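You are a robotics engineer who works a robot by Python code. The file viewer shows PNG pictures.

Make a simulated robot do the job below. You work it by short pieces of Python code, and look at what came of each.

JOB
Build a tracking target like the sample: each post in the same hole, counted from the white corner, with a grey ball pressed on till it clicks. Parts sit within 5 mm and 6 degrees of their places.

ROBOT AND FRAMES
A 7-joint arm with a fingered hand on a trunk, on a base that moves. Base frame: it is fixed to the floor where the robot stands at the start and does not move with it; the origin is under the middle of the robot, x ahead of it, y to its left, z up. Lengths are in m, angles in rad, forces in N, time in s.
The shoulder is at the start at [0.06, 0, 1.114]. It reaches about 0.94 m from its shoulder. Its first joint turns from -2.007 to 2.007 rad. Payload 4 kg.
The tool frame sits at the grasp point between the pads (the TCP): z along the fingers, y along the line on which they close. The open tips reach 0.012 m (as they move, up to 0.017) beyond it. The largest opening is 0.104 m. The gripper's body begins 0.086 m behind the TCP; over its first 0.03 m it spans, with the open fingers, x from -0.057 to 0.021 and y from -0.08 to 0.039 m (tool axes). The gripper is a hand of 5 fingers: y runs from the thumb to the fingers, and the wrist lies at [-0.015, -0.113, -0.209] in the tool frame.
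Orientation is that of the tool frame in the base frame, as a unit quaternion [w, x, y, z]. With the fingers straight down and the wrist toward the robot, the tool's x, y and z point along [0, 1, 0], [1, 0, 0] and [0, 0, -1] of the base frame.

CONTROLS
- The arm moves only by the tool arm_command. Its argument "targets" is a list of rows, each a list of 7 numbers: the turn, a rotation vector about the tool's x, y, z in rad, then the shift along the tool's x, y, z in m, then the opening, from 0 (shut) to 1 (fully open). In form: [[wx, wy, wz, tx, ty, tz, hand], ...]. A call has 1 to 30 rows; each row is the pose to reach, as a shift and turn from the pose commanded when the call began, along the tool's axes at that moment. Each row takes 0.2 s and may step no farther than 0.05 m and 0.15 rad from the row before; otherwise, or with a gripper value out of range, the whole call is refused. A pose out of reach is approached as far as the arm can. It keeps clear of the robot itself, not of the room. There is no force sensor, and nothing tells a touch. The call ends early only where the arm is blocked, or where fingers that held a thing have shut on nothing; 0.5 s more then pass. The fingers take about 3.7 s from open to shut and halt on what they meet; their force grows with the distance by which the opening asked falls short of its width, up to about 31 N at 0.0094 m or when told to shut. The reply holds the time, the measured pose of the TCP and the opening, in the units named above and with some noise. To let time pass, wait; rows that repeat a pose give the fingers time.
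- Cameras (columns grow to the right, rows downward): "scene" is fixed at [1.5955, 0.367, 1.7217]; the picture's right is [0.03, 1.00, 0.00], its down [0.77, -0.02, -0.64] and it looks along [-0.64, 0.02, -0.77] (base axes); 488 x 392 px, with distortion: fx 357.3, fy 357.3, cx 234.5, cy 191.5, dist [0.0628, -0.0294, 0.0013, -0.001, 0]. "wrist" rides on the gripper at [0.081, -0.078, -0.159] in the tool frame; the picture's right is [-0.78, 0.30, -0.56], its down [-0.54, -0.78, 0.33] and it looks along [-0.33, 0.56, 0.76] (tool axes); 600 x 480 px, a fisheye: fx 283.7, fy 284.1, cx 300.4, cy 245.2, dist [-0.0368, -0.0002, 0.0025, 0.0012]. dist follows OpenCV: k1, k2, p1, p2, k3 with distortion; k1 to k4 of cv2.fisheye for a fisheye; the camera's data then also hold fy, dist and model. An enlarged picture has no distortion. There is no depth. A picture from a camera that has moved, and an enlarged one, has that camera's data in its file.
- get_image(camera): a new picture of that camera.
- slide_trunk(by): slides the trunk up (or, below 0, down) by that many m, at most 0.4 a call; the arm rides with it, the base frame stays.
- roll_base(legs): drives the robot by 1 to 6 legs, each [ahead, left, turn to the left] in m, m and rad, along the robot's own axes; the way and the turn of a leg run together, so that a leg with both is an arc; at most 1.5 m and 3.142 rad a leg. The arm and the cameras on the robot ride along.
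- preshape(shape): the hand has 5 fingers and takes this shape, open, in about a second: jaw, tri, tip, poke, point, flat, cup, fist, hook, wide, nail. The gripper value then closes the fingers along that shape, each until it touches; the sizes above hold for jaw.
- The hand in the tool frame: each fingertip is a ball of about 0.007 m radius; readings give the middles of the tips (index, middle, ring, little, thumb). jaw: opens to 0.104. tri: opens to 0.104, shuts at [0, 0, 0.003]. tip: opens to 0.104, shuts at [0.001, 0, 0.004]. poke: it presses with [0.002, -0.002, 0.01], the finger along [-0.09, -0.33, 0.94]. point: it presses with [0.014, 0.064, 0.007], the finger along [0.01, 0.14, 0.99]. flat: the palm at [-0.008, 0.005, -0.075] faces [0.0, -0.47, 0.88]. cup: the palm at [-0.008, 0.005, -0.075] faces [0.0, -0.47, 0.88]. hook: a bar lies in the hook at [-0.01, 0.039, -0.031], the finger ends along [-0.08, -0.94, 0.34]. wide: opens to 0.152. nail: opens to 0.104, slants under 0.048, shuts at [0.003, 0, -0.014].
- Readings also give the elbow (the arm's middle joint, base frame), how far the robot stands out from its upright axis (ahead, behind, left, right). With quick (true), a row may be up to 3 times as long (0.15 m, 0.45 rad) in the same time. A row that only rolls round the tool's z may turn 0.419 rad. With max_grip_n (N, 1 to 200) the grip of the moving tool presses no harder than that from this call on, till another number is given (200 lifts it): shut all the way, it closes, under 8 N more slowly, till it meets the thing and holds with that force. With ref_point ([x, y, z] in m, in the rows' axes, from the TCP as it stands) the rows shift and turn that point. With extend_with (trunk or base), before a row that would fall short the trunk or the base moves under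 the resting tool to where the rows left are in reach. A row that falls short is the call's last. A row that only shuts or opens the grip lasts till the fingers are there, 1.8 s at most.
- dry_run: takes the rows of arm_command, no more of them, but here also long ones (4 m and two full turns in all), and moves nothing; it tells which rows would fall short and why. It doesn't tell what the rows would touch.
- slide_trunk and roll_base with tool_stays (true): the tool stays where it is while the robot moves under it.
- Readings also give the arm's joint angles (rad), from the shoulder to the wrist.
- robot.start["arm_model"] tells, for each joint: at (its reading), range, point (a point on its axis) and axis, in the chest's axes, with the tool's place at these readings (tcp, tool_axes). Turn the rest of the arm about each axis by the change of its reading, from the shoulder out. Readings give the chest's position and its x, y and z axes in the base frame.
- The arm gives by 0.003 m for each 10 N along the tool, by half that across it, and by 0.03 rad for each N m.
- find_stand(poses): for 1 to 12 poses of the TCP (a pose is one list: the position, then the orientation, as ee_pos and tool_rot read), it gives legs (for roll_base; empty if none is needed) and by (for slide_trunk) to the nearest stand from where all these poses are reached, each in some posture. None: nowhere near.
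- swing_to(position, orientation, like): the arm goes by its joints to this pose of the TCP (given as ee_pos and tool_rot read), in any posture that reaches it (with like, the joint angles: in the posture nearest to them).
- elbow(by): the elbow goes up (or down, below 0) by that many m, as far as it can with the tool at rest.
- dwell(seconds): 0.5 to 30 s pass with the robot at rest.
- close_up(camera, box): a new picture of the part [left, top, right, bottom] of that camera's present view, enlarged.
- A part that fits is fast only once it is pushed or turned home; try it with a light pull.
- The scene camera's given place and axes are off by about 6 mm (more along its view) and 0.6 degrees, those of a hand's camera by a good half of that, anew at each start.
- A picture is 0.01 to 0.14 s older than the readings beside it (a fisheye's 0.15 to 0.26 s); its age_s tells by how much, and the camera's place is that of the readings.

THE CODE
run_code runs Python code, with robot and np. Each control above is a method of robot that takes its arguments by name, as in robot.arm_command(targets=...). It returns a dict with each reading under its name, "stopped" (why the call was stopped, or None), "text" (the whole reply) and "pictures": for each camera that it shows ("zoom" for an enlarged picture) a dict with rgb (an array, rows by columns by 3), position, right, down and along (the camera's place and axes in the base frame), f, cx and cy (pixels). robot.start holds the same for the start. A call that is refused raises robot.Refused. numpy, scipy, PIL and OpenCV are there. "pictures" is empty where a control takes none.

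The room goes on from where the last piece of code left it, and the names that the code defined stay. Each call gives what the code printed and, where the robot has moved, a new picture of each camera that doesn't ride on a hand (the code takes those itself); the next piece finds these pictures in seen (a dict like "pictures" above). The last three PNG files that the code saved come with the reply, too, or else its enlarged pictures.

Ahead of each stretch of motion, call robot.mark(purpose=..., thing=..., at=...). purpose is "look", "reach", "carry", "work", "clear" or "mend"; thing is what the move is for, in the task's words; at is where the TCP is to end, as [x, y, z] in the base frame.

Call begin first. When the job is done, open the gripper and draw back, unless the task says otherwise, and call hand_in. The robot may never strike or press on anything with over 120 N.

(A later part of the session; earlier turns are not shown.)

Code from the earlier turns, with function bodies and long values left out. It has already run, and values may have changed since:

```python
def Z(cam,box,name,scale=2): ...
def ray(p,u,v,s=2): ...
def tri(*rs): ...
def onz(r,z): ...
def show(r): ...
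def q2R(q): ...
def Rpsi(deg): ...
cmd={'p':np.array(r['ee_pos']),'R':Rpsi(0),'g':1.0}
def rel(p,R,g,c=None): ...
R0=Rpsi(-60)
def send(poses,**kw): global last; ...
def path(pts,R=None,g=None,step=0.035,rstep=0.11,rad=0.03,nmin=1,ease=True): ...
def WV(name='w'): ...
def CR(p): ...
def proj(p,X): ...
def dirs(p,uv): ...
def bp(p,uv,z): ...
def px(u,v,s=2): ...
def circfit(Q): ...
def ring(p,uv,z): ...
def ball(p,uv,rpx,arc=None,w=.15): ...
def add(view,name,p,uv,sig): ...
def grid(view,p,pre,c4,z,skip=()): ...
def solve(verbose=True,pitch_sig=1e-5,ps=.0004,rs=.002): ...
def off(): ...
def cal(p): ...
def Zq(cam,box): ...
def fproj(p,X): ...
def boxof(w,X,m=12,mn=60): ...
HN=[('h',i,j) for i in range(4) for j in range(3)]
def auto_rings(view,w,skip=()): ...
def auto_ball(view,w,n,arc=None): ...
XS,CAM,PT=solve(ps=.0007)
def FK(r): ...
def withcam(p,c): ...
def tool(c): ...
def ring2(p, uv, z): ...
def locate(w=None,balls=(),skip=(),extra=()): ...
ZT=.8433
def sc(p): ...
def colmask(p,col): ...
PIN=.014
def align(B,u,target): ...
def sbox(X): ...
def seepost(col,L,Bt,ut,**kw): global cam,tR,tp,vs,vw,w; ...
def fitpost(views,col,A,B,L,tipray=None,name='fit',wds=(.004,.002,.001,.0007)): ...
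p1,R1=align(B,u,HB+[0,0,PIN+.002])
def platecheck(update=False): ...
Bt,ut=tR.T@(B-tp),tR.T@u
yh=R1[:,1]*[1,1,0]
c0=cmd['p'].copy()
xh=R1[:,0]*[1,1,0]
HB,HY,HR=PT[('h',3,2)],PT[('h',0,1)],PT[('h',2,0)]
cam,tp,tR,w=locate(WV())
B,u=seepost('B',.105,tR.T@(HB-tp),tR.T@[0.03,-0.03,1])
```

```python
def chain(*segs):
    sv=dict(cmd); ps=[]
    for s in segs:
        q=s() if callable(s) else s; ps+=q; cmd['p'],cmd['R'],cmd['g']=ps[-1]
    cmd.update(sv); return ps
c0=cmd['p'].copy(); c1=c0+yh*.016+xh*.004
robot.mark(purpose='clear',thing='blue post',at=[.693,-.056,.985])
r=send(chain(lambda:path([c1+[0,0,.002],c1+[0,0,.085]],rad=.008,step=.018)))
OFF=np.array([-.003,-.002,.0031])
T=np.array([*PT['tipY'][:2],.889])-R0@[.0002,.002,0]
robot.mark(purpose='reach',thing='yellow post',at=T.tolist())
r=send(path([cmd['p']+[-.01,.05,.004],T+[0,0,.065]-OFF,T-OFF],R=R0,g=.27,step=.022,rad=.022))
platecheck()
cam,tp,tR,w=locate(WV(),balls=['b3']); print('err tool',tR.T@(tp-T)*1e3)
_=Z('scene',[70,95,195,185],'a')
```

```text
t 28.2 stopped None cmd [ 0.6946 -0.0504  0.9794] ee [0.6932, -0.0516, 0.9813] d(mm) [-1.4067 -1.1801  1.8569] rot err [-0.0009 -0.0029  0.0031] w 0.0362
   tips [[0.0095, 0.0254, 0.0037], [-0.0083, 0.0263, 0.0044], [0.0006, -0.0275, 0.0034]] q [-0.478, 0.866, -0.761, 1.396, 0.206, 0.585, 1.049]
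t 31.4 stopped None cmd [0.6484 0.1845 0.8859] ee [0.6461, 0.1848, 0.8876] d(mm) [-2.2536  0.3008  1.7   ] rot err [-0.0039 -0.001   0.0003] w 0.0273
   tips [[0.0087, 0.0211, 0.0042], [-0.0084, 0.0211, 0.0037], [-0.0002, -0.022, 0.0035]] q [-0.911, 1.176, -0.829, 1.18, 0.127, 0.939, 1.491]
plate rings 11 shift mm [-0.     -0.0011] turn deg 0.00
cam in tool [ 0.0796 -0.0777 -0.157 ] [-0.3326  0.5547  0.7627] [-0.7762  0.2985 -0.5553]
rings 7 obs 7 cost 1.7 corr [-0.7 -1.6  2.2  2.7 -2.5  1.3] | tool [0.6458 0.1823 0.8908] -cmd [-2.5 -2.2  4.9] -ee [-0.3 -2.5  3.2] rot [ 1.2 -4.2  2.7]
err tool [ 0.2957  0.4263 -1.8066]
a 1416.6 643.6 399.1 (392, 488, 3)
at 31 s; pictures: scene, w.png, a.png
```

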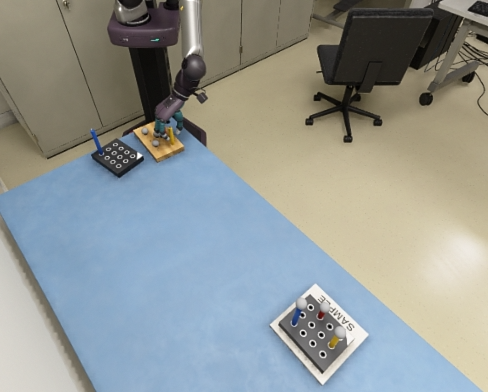

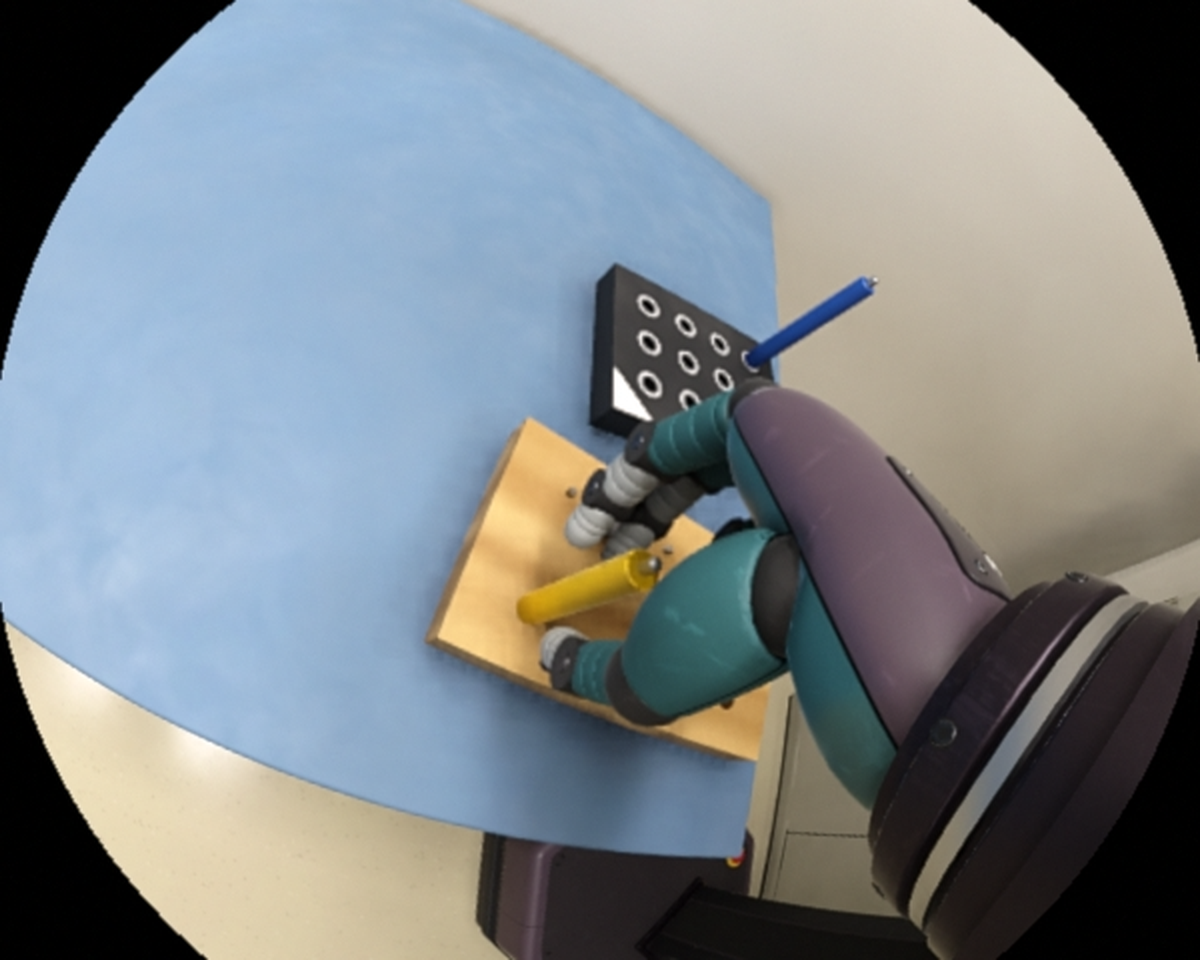

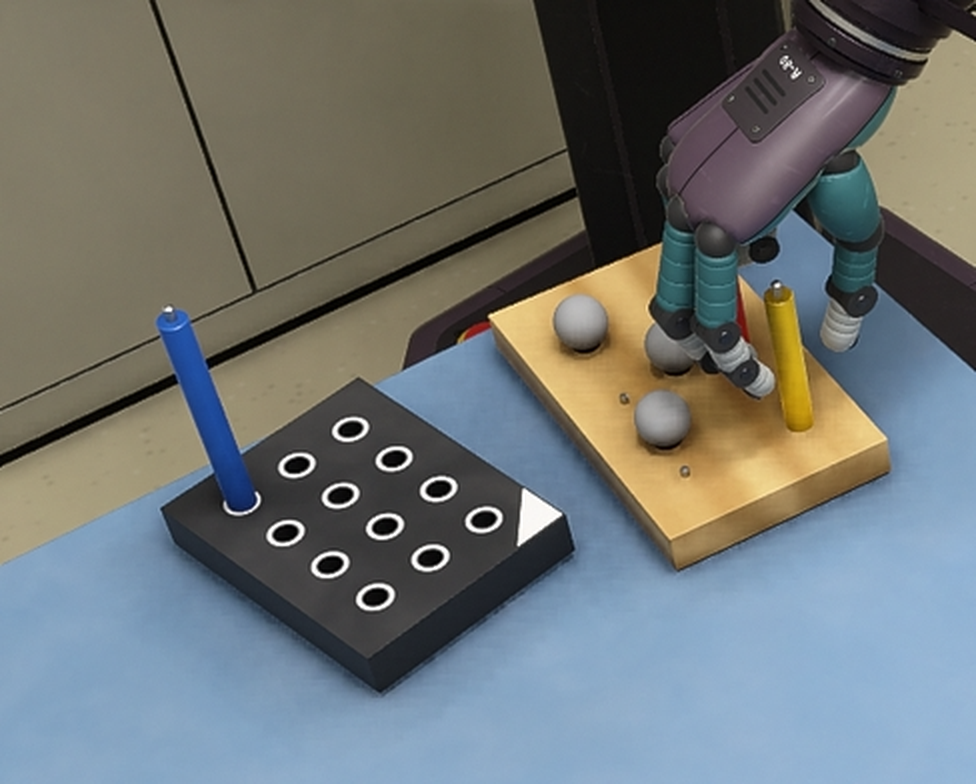

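```python
r=send([(cmd['p'],R0,0.)],max_grip_n=6)
FY=np.r_[PT['tipY'][:2],ZT]
B,u=seepost('Y',.075,tR.T@(FY-tp),tR.T@[0,0,1.]); print((B-FY)*1e3)
```

```text
t 33.3 stopped None cmd [0.6484 0.1845 0.8859] ee [0.6461, 0.1848, 0.8874] d(mm) [-2.2536  0.3008  1.5   ] rot err [-0.0039 -0.001   0.0003] w 0.0041
   tips [[0.0085, 0.01, 0.0036], [-0.0089, 0.0068, 0.0041], [0.0008, -0.0114, 0.0022]] q [-0.911, 1.178, -0.831, 1.18, 0.127, 0.939, 1.491]
rings 8 obs 8 cost 0.3 corr [-0.7 -0.6  0.3  1.1 -0.7 -0.1] | tool [0.6454 0.183  0.889 ] -cmd [-2.9 -1.5  3.1] -ee [-0.7 -1.8  1.6] rot [-0.7 -2.6  1.2]
post foot [0.6464 0.1822 0.844 ] axis [0.0177 0.0088 0.9998] tilt deg 1.1 inliers [(110, 131), (112, 138)] dr [-0.029  -0.0096]
in tool [0.0004 0.0011 0.0451] [ 0.0216  0.0031 -0.9998]
[-0.0913  1.2986  0.6551]
at 33 s; pictures: scene, fit0.png, fit1.png
```

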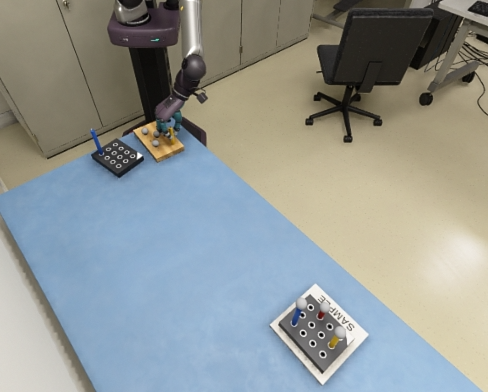

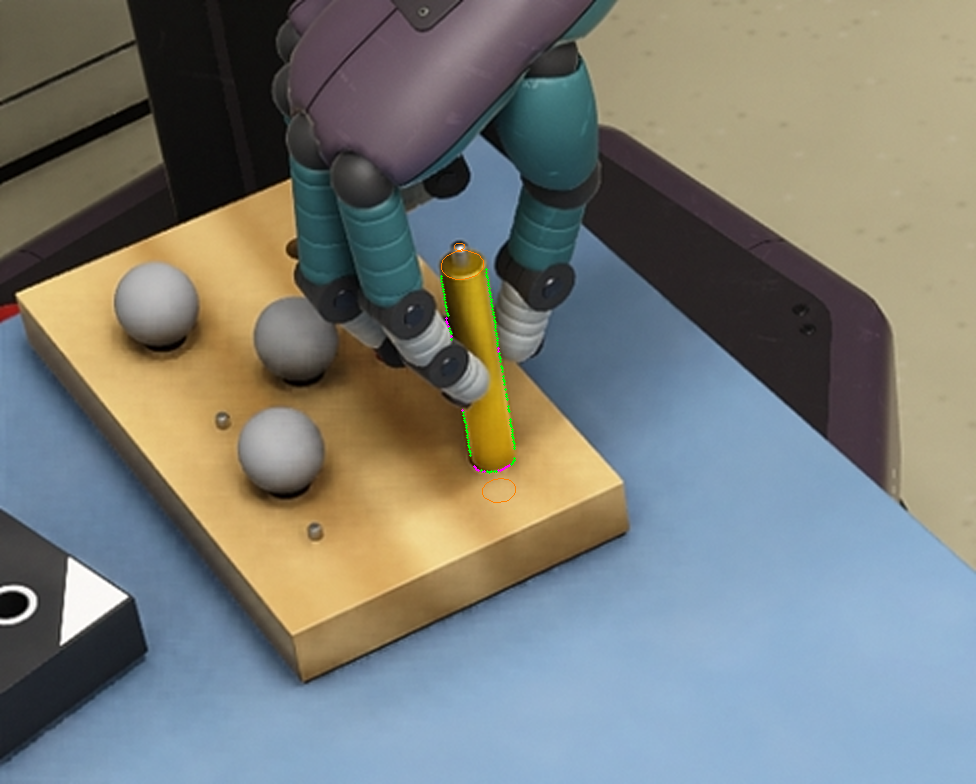

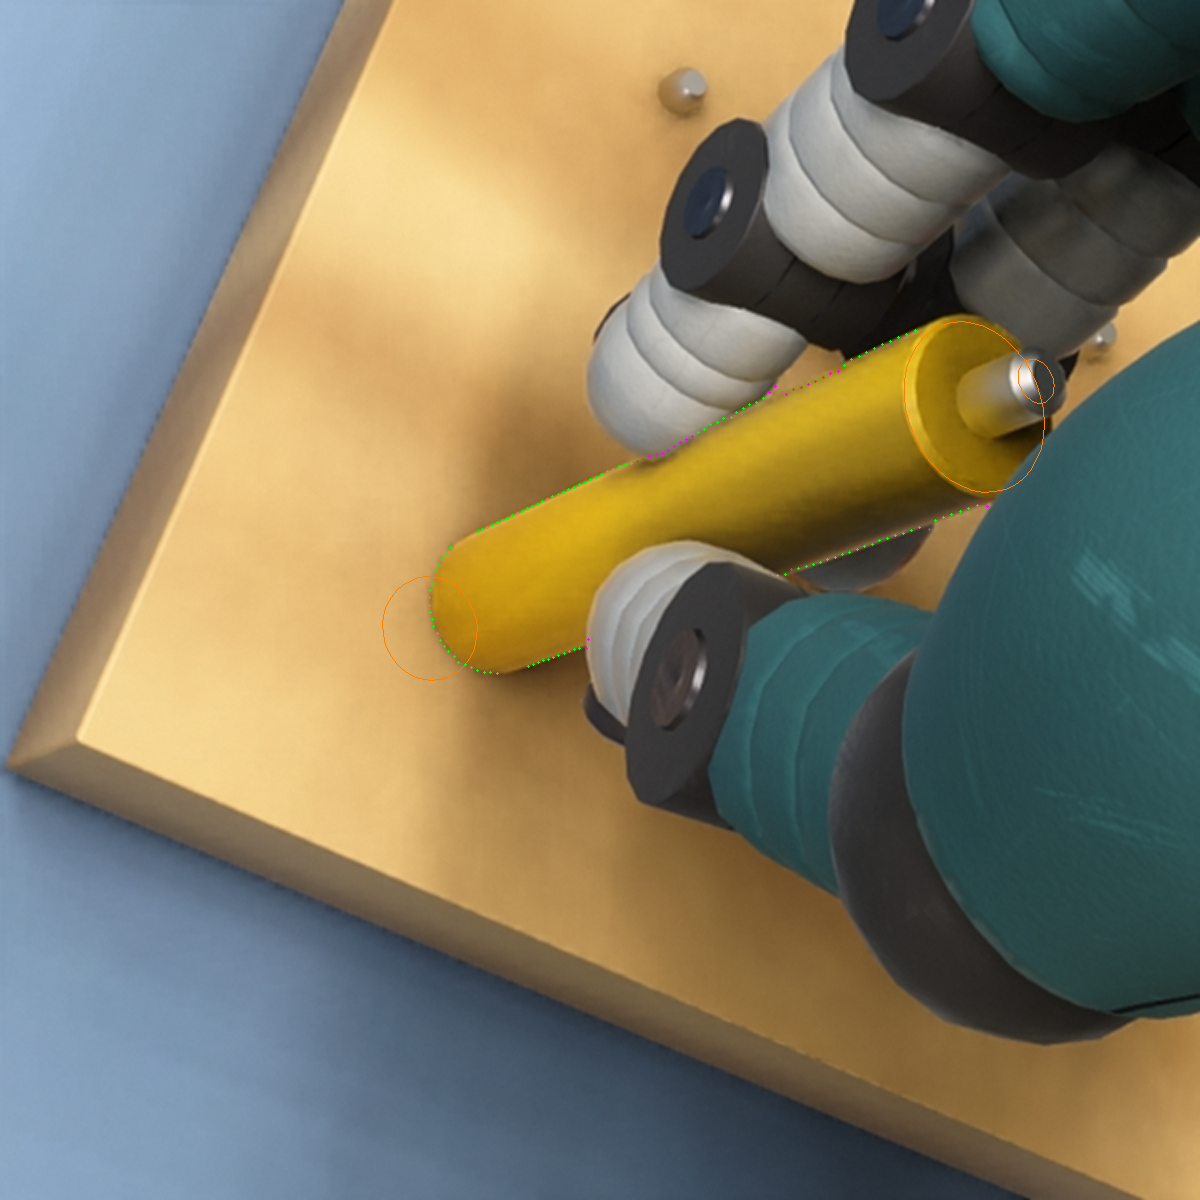

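```python
Bt,ut=tR.T@(B-tp),tR.T@u
dlt=HY-B; c0=cmd['p'].copy(); e=np.array([-.0012,.001,-.0005])
robot.mark(purpose='carry',thing='yellow post',at=(tp+dlt).tolist())
r=send(chain([(c0+[0,0,h],R0,0.) for h in (.004,.011,.021)],lambda:path([c0+[0,0,.06],c0+dlt+e+[0,0,.058],c0+dlt+e+[0,0,PIN+.008]],step=.02,rad=.02)))
B,u=seepost('Y',.075,Bt,ut); print('pin end - hole (mm)',(B-u*PIN-HY)*1e3)
```

```text
t 36.9 stopped None cmd [0.7313 0.0323 0.9103] ee [0.7279, 0.0298, 0.9123] d(mm) [-3.4359 -2.536   1.9617] rot err [-0.0039 -0.001   0.0003] w 0.0043
   tips [[0.0085, 0.01, 0.0036], [-0.008, 0.0082, 0.004], [-0.0013, -0.0103, 0.003]] q [-0.567, 1.18, -0.81, 1.04, 0.147, 0.871, 1.229]
rings 3 obs 3 cost 0.3 corr [ 0.8 -0.7 -1.1  0.2 -0.3  0.8] | tool [0.728  0.0287 0.9147] -cmd [-3.4 -3.6  4.3] -ee [ 0.1 -1.1  2.4] rot [-0.8 -2.9  0.9]
post foot [0.7286 0.0302 0.8696] axis [ 0.0128 -0.0363  0.9993] tilt deg 2.2 inliers [(97, 121), (103, 143)] dr [ 0.0325 -0.0364]
in tool [ 0.0013 -0.0011  0.0451] [-0.005   0.04   -0.9992]
pin end - hole (mm) [-2.1615  1.7299  8.7132]
at 37 s; pictures: scene, fit0.png, fit1.png
```

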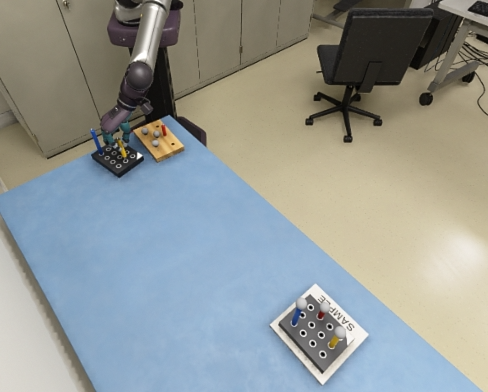

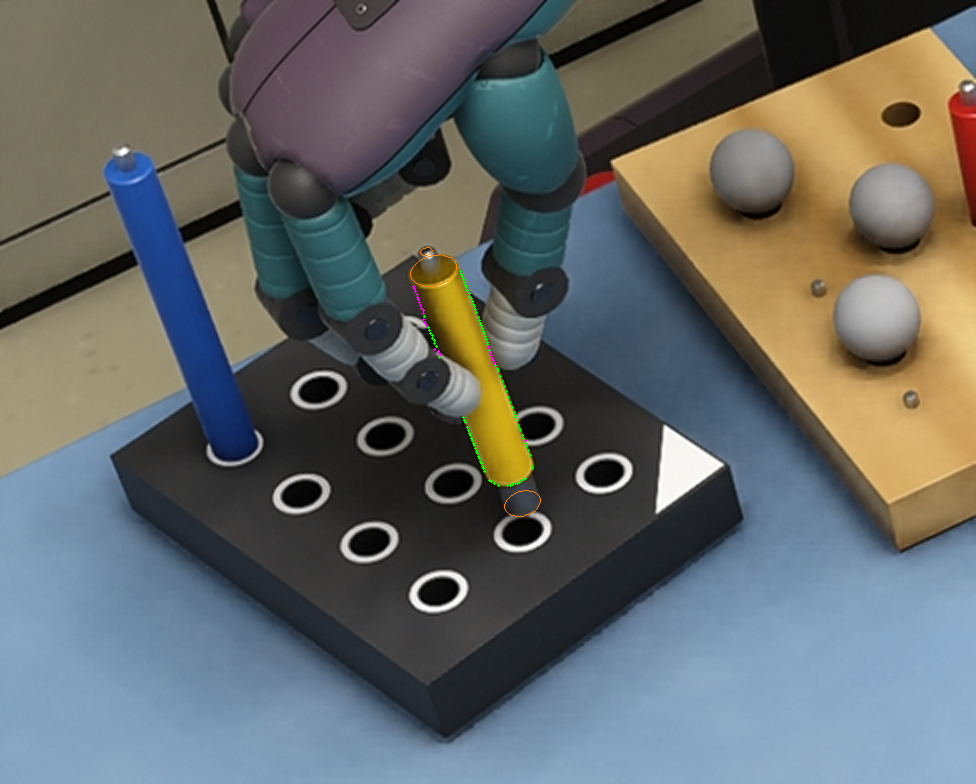

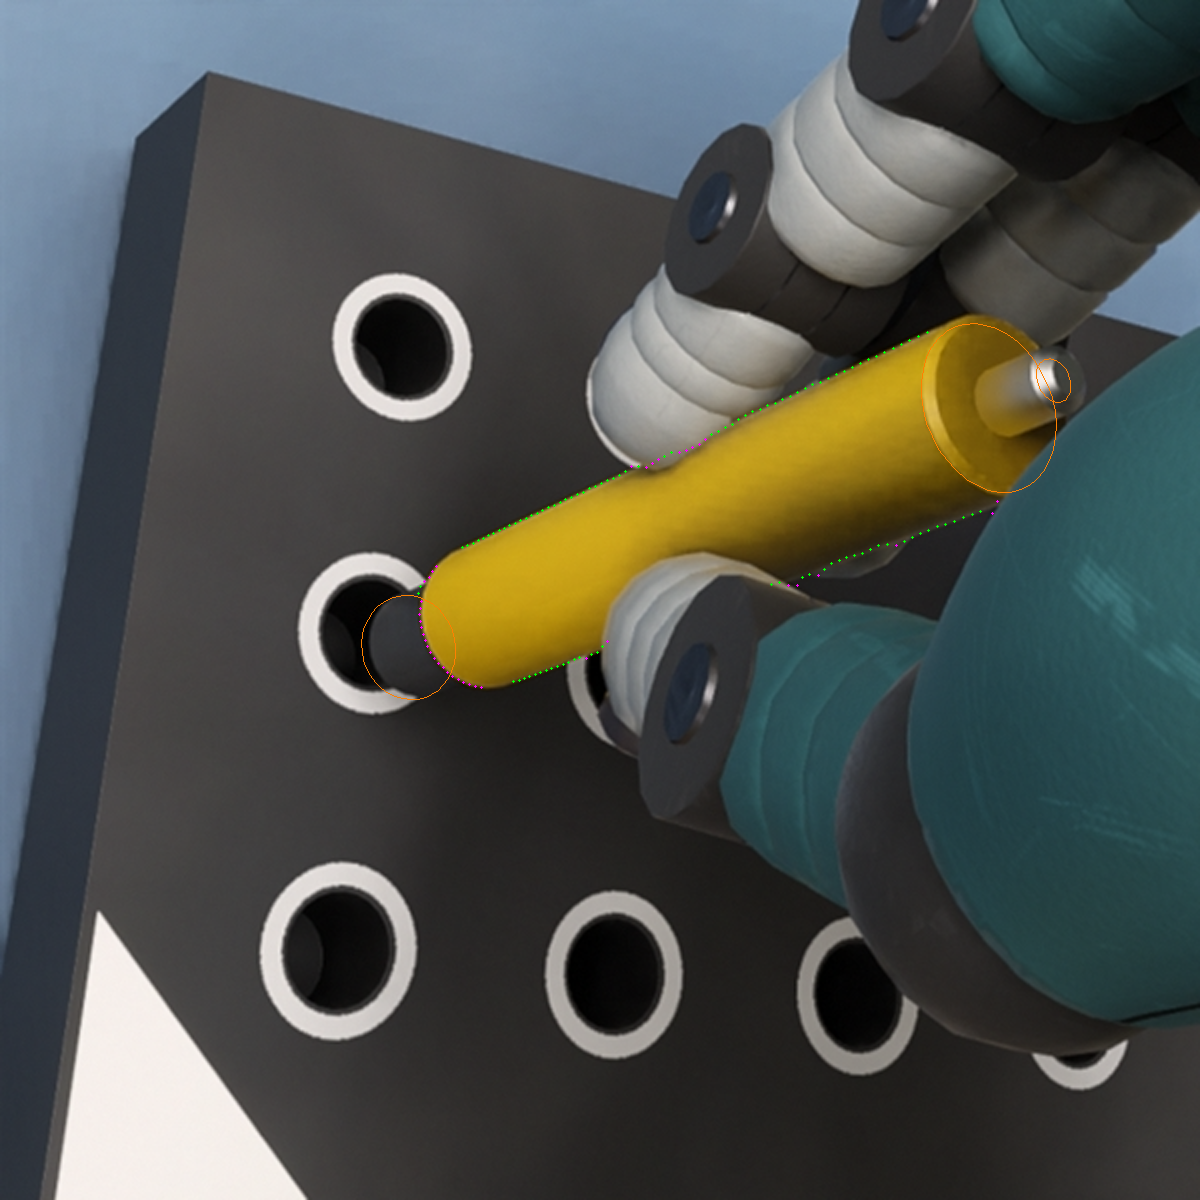

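```python
Bt,ut=tR.T@(B-tp),tR.T@u
p1,R1=align(B,u,HY+[0,0,PIN+.0015])
r=send([(p1+[0,0,h],R1,0.) for h in(.003,.0006,0)])
B,u=seepost('Y',.075,Bt,ut); print('pin end - hole (mm)',(B-u*PIN-HY)*1e3)
```

```text
t 37.9 stopped None cmd [0.7327 0.0328 0.9031] ee [0.7311, 0.0315, 0.9065] d(mm) [-1.6409 -1.2526  3.3513] rot err [-0.0027 -0.0038  0.0004] w 0.004
   tips [[0.0085, 0.01, 0.0036], [-0.0092, 0.0079, 0.0045], [-0.0013, -0.0103, 0.003]] q [-0.586, 1.213, -0.834, 1.03, 0.129, 0.862, 1.264]
rings 3 obs 3 cost 0.4 corr [-1.3  0.4 -0.1  0.7  1.2  0.4] | tool [0.7305 0.0302 0.908 ] -cmd [-2.2 -2.5  4.8] -ee [-0.6 -1.3  1.5] rot [-3.3 -4.7  0.7]
post foot [0.7312 0.028  0.8622] axis [0.0069 0.0271 0.9996] tilt deg 1.6 inliers [(91, 119), (108, 142)] dr [ 0.0503 -0.0658]
in tool [-0.0003  0.0003  0.0458] [ 0.0149  0.0231 -0.9996]
pin end - hole (mm) [ 0.4857 -1.4209  1.3395]
at 38 s; pictures: scene, fit0.png, fit1.png
```

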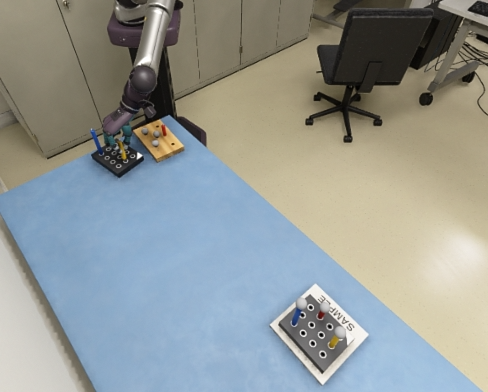

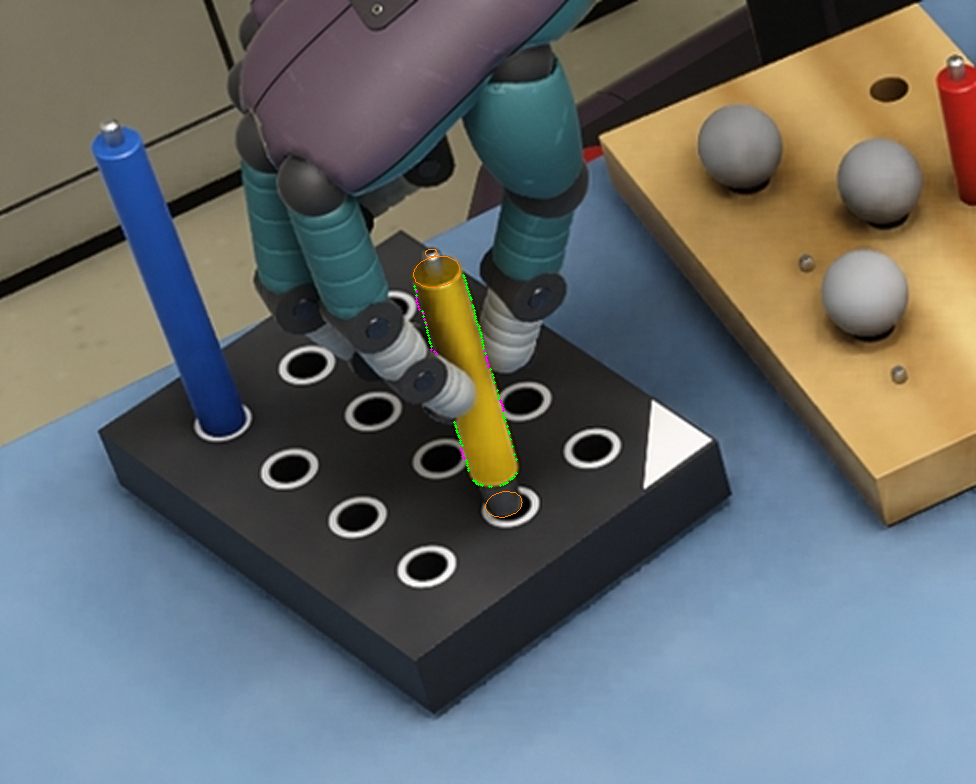

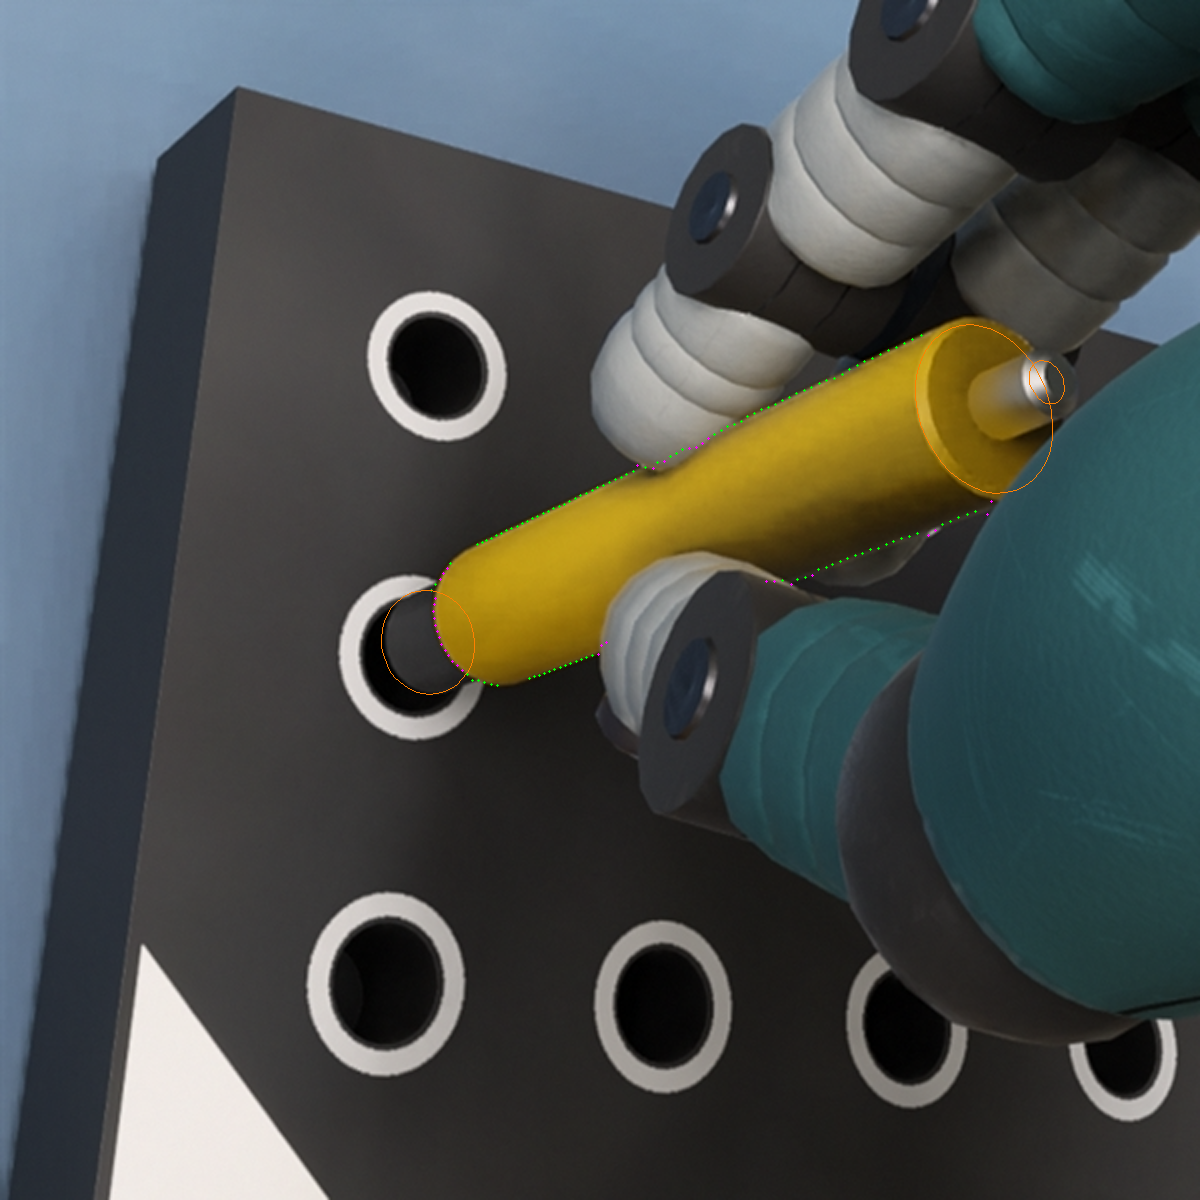

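```python
Bt,ut=tR.T@(B-tp),tR.T@u
c0=cmd['p']+[-.0004,.0017,0]
r=send([(c0+[0,0,-h],R1,0.) for h in(.0003,.0018,.0035)])
B,u=seepost('Y',.075,Bt,ut); print('pin end - hole (mm)',(B-u*PIN-HY)*1e3)
```

```text
t 38.8 stopped None cmd [0.7323 0.0345 0.8996] ee [0.7316, 0.033, 0.9019] d(mm) [-0.7409 -1.4526  2.2513] rot err [-0.0027 -0.0038  0.0004] w 0.0033
   tips [[0.0085, 0.01, 0.0036], [-0.0092, 0.0079, 0.0045], [0.0005, -0.0101, 0.0027]] q [-0.59, 1.22, -0.833, 1.03, 0.131, 0.859, 1.271]
rings 3 obs 3 cost 0.5 corr [-0.6 -1.3  0.7  0.   0.1  1.8] | tool [0.7298 0.0319 0.904 ] -cmd [-2.5 -2.5  4.4] -ee [-1.8 -1.1  2.1] rot [-3.3 -4.2  0.8]
post foot [0.7311 0.0297 0.8584] axis [0.0024 0.0451 0.999 ] tilt deg 2.6 inliers [(104, 120), (90, 141)] dr [ 0.0185 -0.1132]
in tool [0.0002 0.0006 0.0457] [ 0.0196  0.005  -0.9998]
pin end - hole (mm) [ 0.4784  0.0707 -2.4929]
at 39 s; pictures: scene, fit0.png, fit1.png
```

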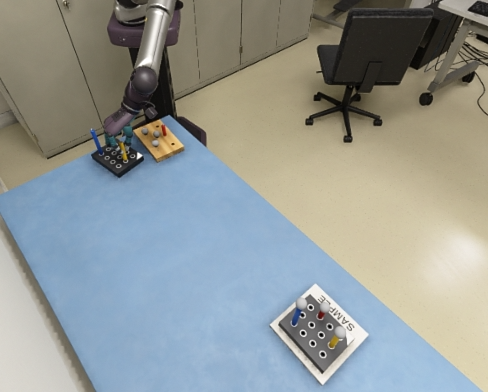

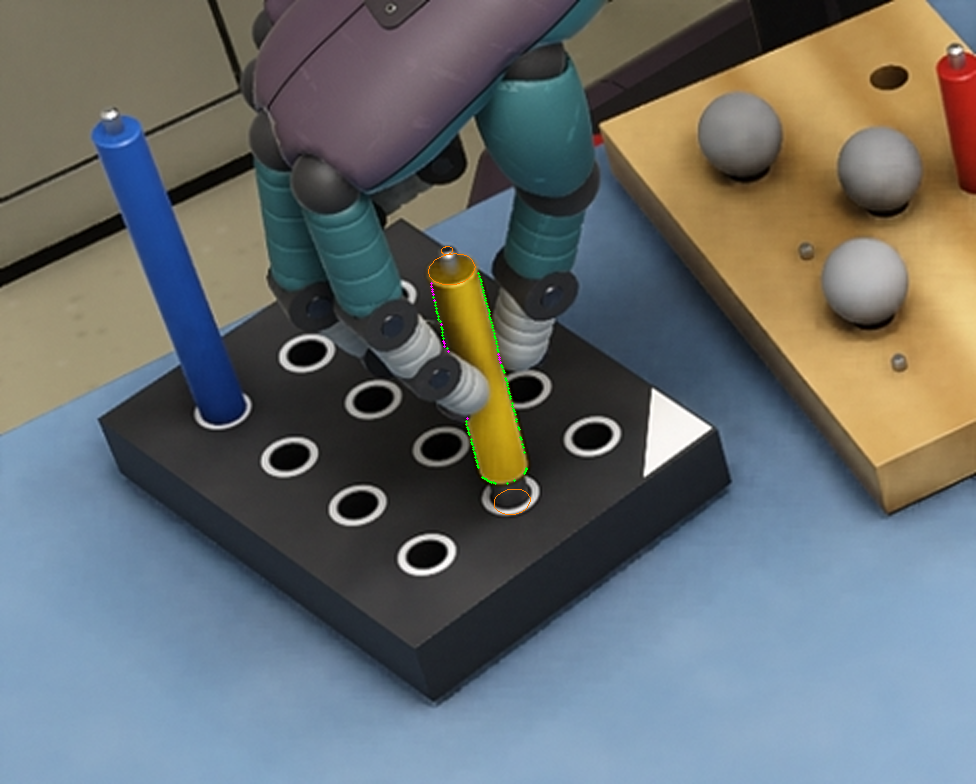

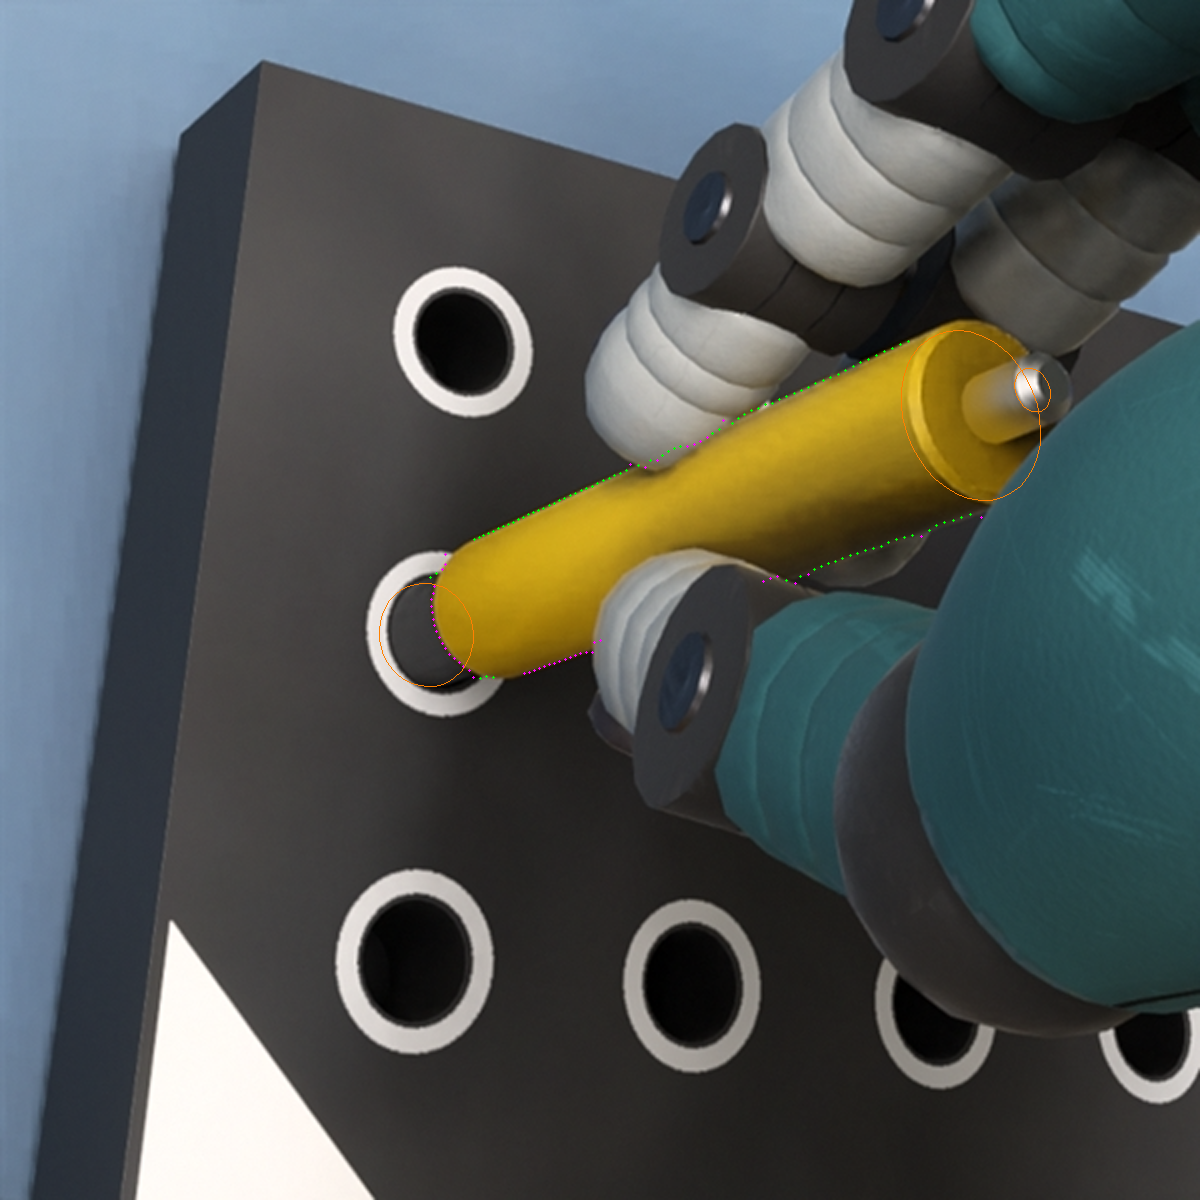

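```python
c0=cmd['p'].copy(); s=np.array([-.0005,-.0023,0])
robot.mark(purpose='work',thing='yellow post',at=(tp+s-[0,0,.012]).tolist())
r=send([(c0+s*k+[0,0,-h],R1,0.) for k,h in((.4,.002),(.8,.005),(1,.008),(1,.011),(1,.013),(1,.014))])
cam,tp,tR,w=locate()
B,u=seepost('Y',.075,tR.T@(HY-tp),tR.T@[0,0,1.]); print('foot - hole (mm)',(B-HY)*1e3)
```

```text
t 40.2 stopped None cmd [0.7318 0.0322 0.8856] ee [0.7311, 0.0313, 0.8886] d(mm) [-0.7409 -0.8526  2.9513] rot err [-0.0022 -0.0058  0.0004] w 0.0035
   tips [[0.0084, 0.0079, 0.0037], [-0.0092, 0.0079, 0.0045], [0.0005, -0.0101, 0.0027]] q [-0.583, 1.241, -0.827, 1.028, 0.134, 0.84, 1.279]
rings 3 obs 3 cost 0.3 corr [-0.5 -1.1 -0.7  0.1 -0.4  0.8] | tool [0.7306 0.0301 0.8912] -cmd [-1.2 -2.1  5.6] -ee [-0.5 -1.2  2.6] rot [-2.7 -4.9  0.8]
rings 3 obs 3 cost 0.3 corr [-0.5 -1.1 -0.6  0.1 -0.4  0.8] | tool [0.7306 0.0301 0.8912] -cmd [-1.2 -2.1  5.6] -ee [-0.5 -1.2  2.6] rot [-2.7 -4.9  0.8]
post foot [0.7309 0.0287 0.847 ] axis [0.0209 0.011  0.9997] tilt deg 1.4 inliers [(103, 128), (117, 140)] dr [ 0.0755 -0.0178]
in tool [-0.0003 -0.0006  0.0442] [ 0.0194  0.0435 -0.9989]
foot - hole (mm) [ 0.2591 -0.2874  0.148 ]
at 40 s; pictures: scene, fit0.png, fit1.png
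```

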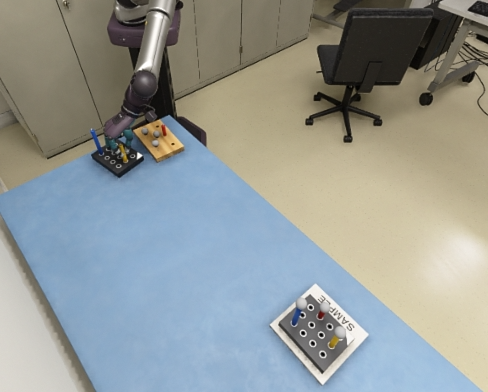

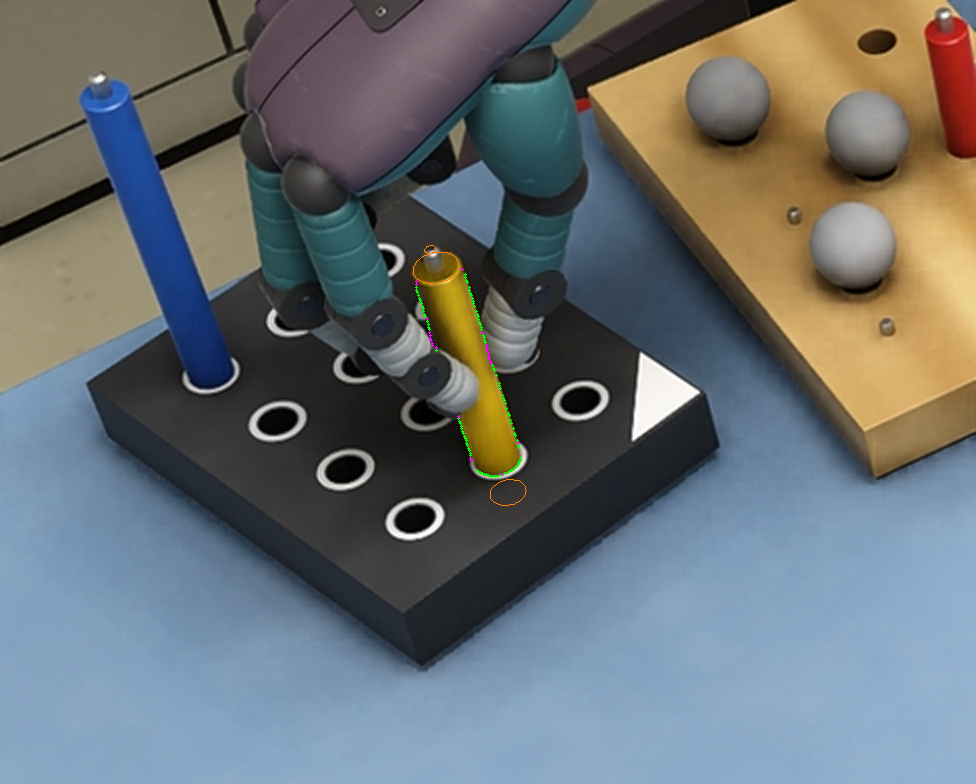

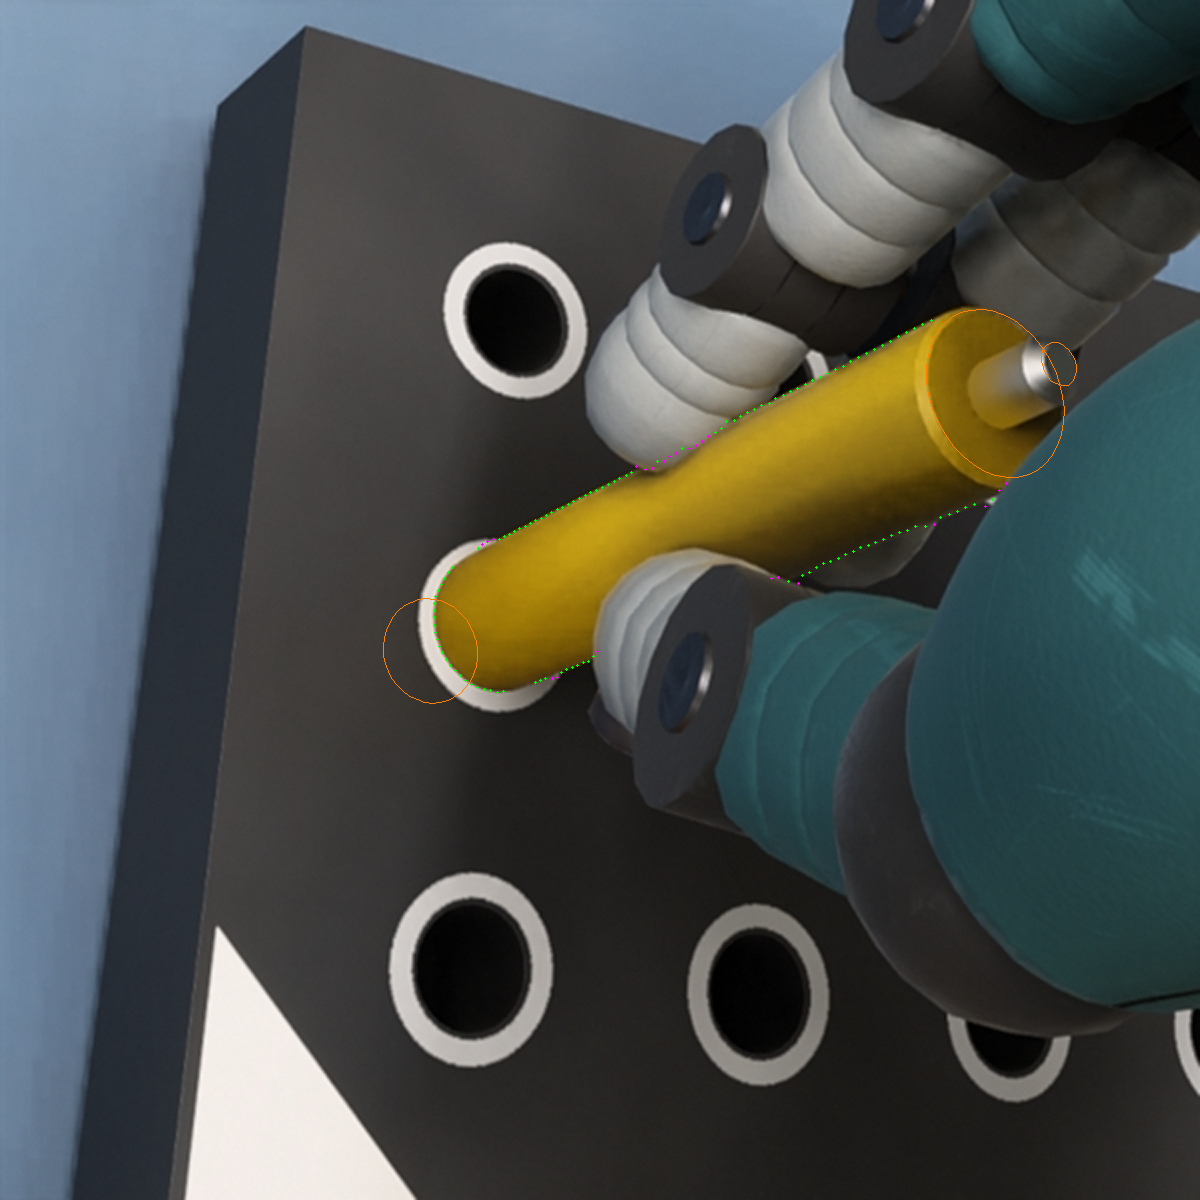

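```python
R2=Rpsi(-105)
T=np.array([*PT['tipR'][:2],.8842])-R2@[.0006,.0015,0]
d=robot.dry_run(targets=[rel(cmd['p']+[0,0,.06],R1,.3)]+[rel(np.array(p)-OFF,R2,.3) for p in (T+[0,0,.05],T,T+[0,0,.06],HR+[0,0,.12],HR+[0,0,.037])]); print(d['text'])
if d['text'].startswith('every'):
    c0=cmd['p'].copy()
    robot.mark(purpose='clear',thing='yellow post',at=(tp+[0,0,.06]).tolist())
    r=send(chain([(c0+[0,0,.001],R1,.06),(c0+[0,0,.001],R1,.2)],lambda:path([c0+[0,0,.058]],g=.27,step=.016)))
    robot.mark(purpose='reach',thing='red post',at=T.tolist())
    r=send(path([T+[0,0,.055]-OFF,T+[0,0,.006]-OFF],R=R2,g=.24,step=.02,rad=.028,rstep=.09))
    platecheck()
    cam,tp,tR,w=locate(WV(),balls=['b3']); print('err tool',tR.T@(tp-T)*1e3)
    _=Z('scene',[70,95,195,185],'a'); _=Z('wrist',[215,235,345,355],'b')
```

```text
every row is in reach
fingertips at the last pose, as now bent (base frame): [[0.677, -0.006, 0.878], [0.659, -0.001, 0.878], [0.647, 0.015, 0.948], [0.635, 0.019, 0.952], [0.673, 0.015, 0.879]]
t 42.3 stopped None cmd [0.7318 0.0322 0.9436] ee [0.7303, 0.0312, 0.9431] d(mm) [-1.5409 -0.9526 -0.5487] rot err [-0.0027 -0.0038  0.0004] w 0.0272
   tips [[0.0074, 0.0214, 0.0036], [-0.0085, 0.0208, 0.0038], [-0.0001, -0.023, 0.0027]] q [-0.588, 1.15, -0.841, 1.026, 0.115, 0.911, 1.232]
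t 45.1 stopped None cmd [0.6009 0.1521 0.8871] ee [0.5969, 0.1492, 0.8892] d(mm) [-4.0458 -2.8764  2.1   ] rot err [ 0.0017 -0.0022  0.0009] w 0.0257
   tips [[0.0081, 0.02, 0.0037], [-0.0098, 0.0201, 0.0048], [0.0008, -0.021, 0.0022]] q [-0.84, 1.264, -0.908, 1.026, 0.316, 1.459, 2.018]
plate rings 8 shift mm [-0.002  -0.0066] turn deg 0.00
cam in tool [ 0.0821 -0.0775 -0.1568] [-0.3365  0.5556  0.7604] [-0.7753  0.2948 -0.5584]
rings 9 obs 10 cost 2.1 corr [ 0.6  1.  -0.9 -0.9 -0.1 -0. ] | tool [0.5982 0.1484 0.89  ] -cmd [-2.7 -3.7  2.9] -ee [ 1.3 -0.8  0.8] rot [ 0.5 -0.9 -1. ]
err tool [ 0.7067  1.56   -5.7574]
a 1416.6 643.6 399.1 (392, 488, 3)
b 1201.0 397.5 66.8 (600, 600, 3)
at 45 s; pictures: scene, w.png, a.png, b.png
```

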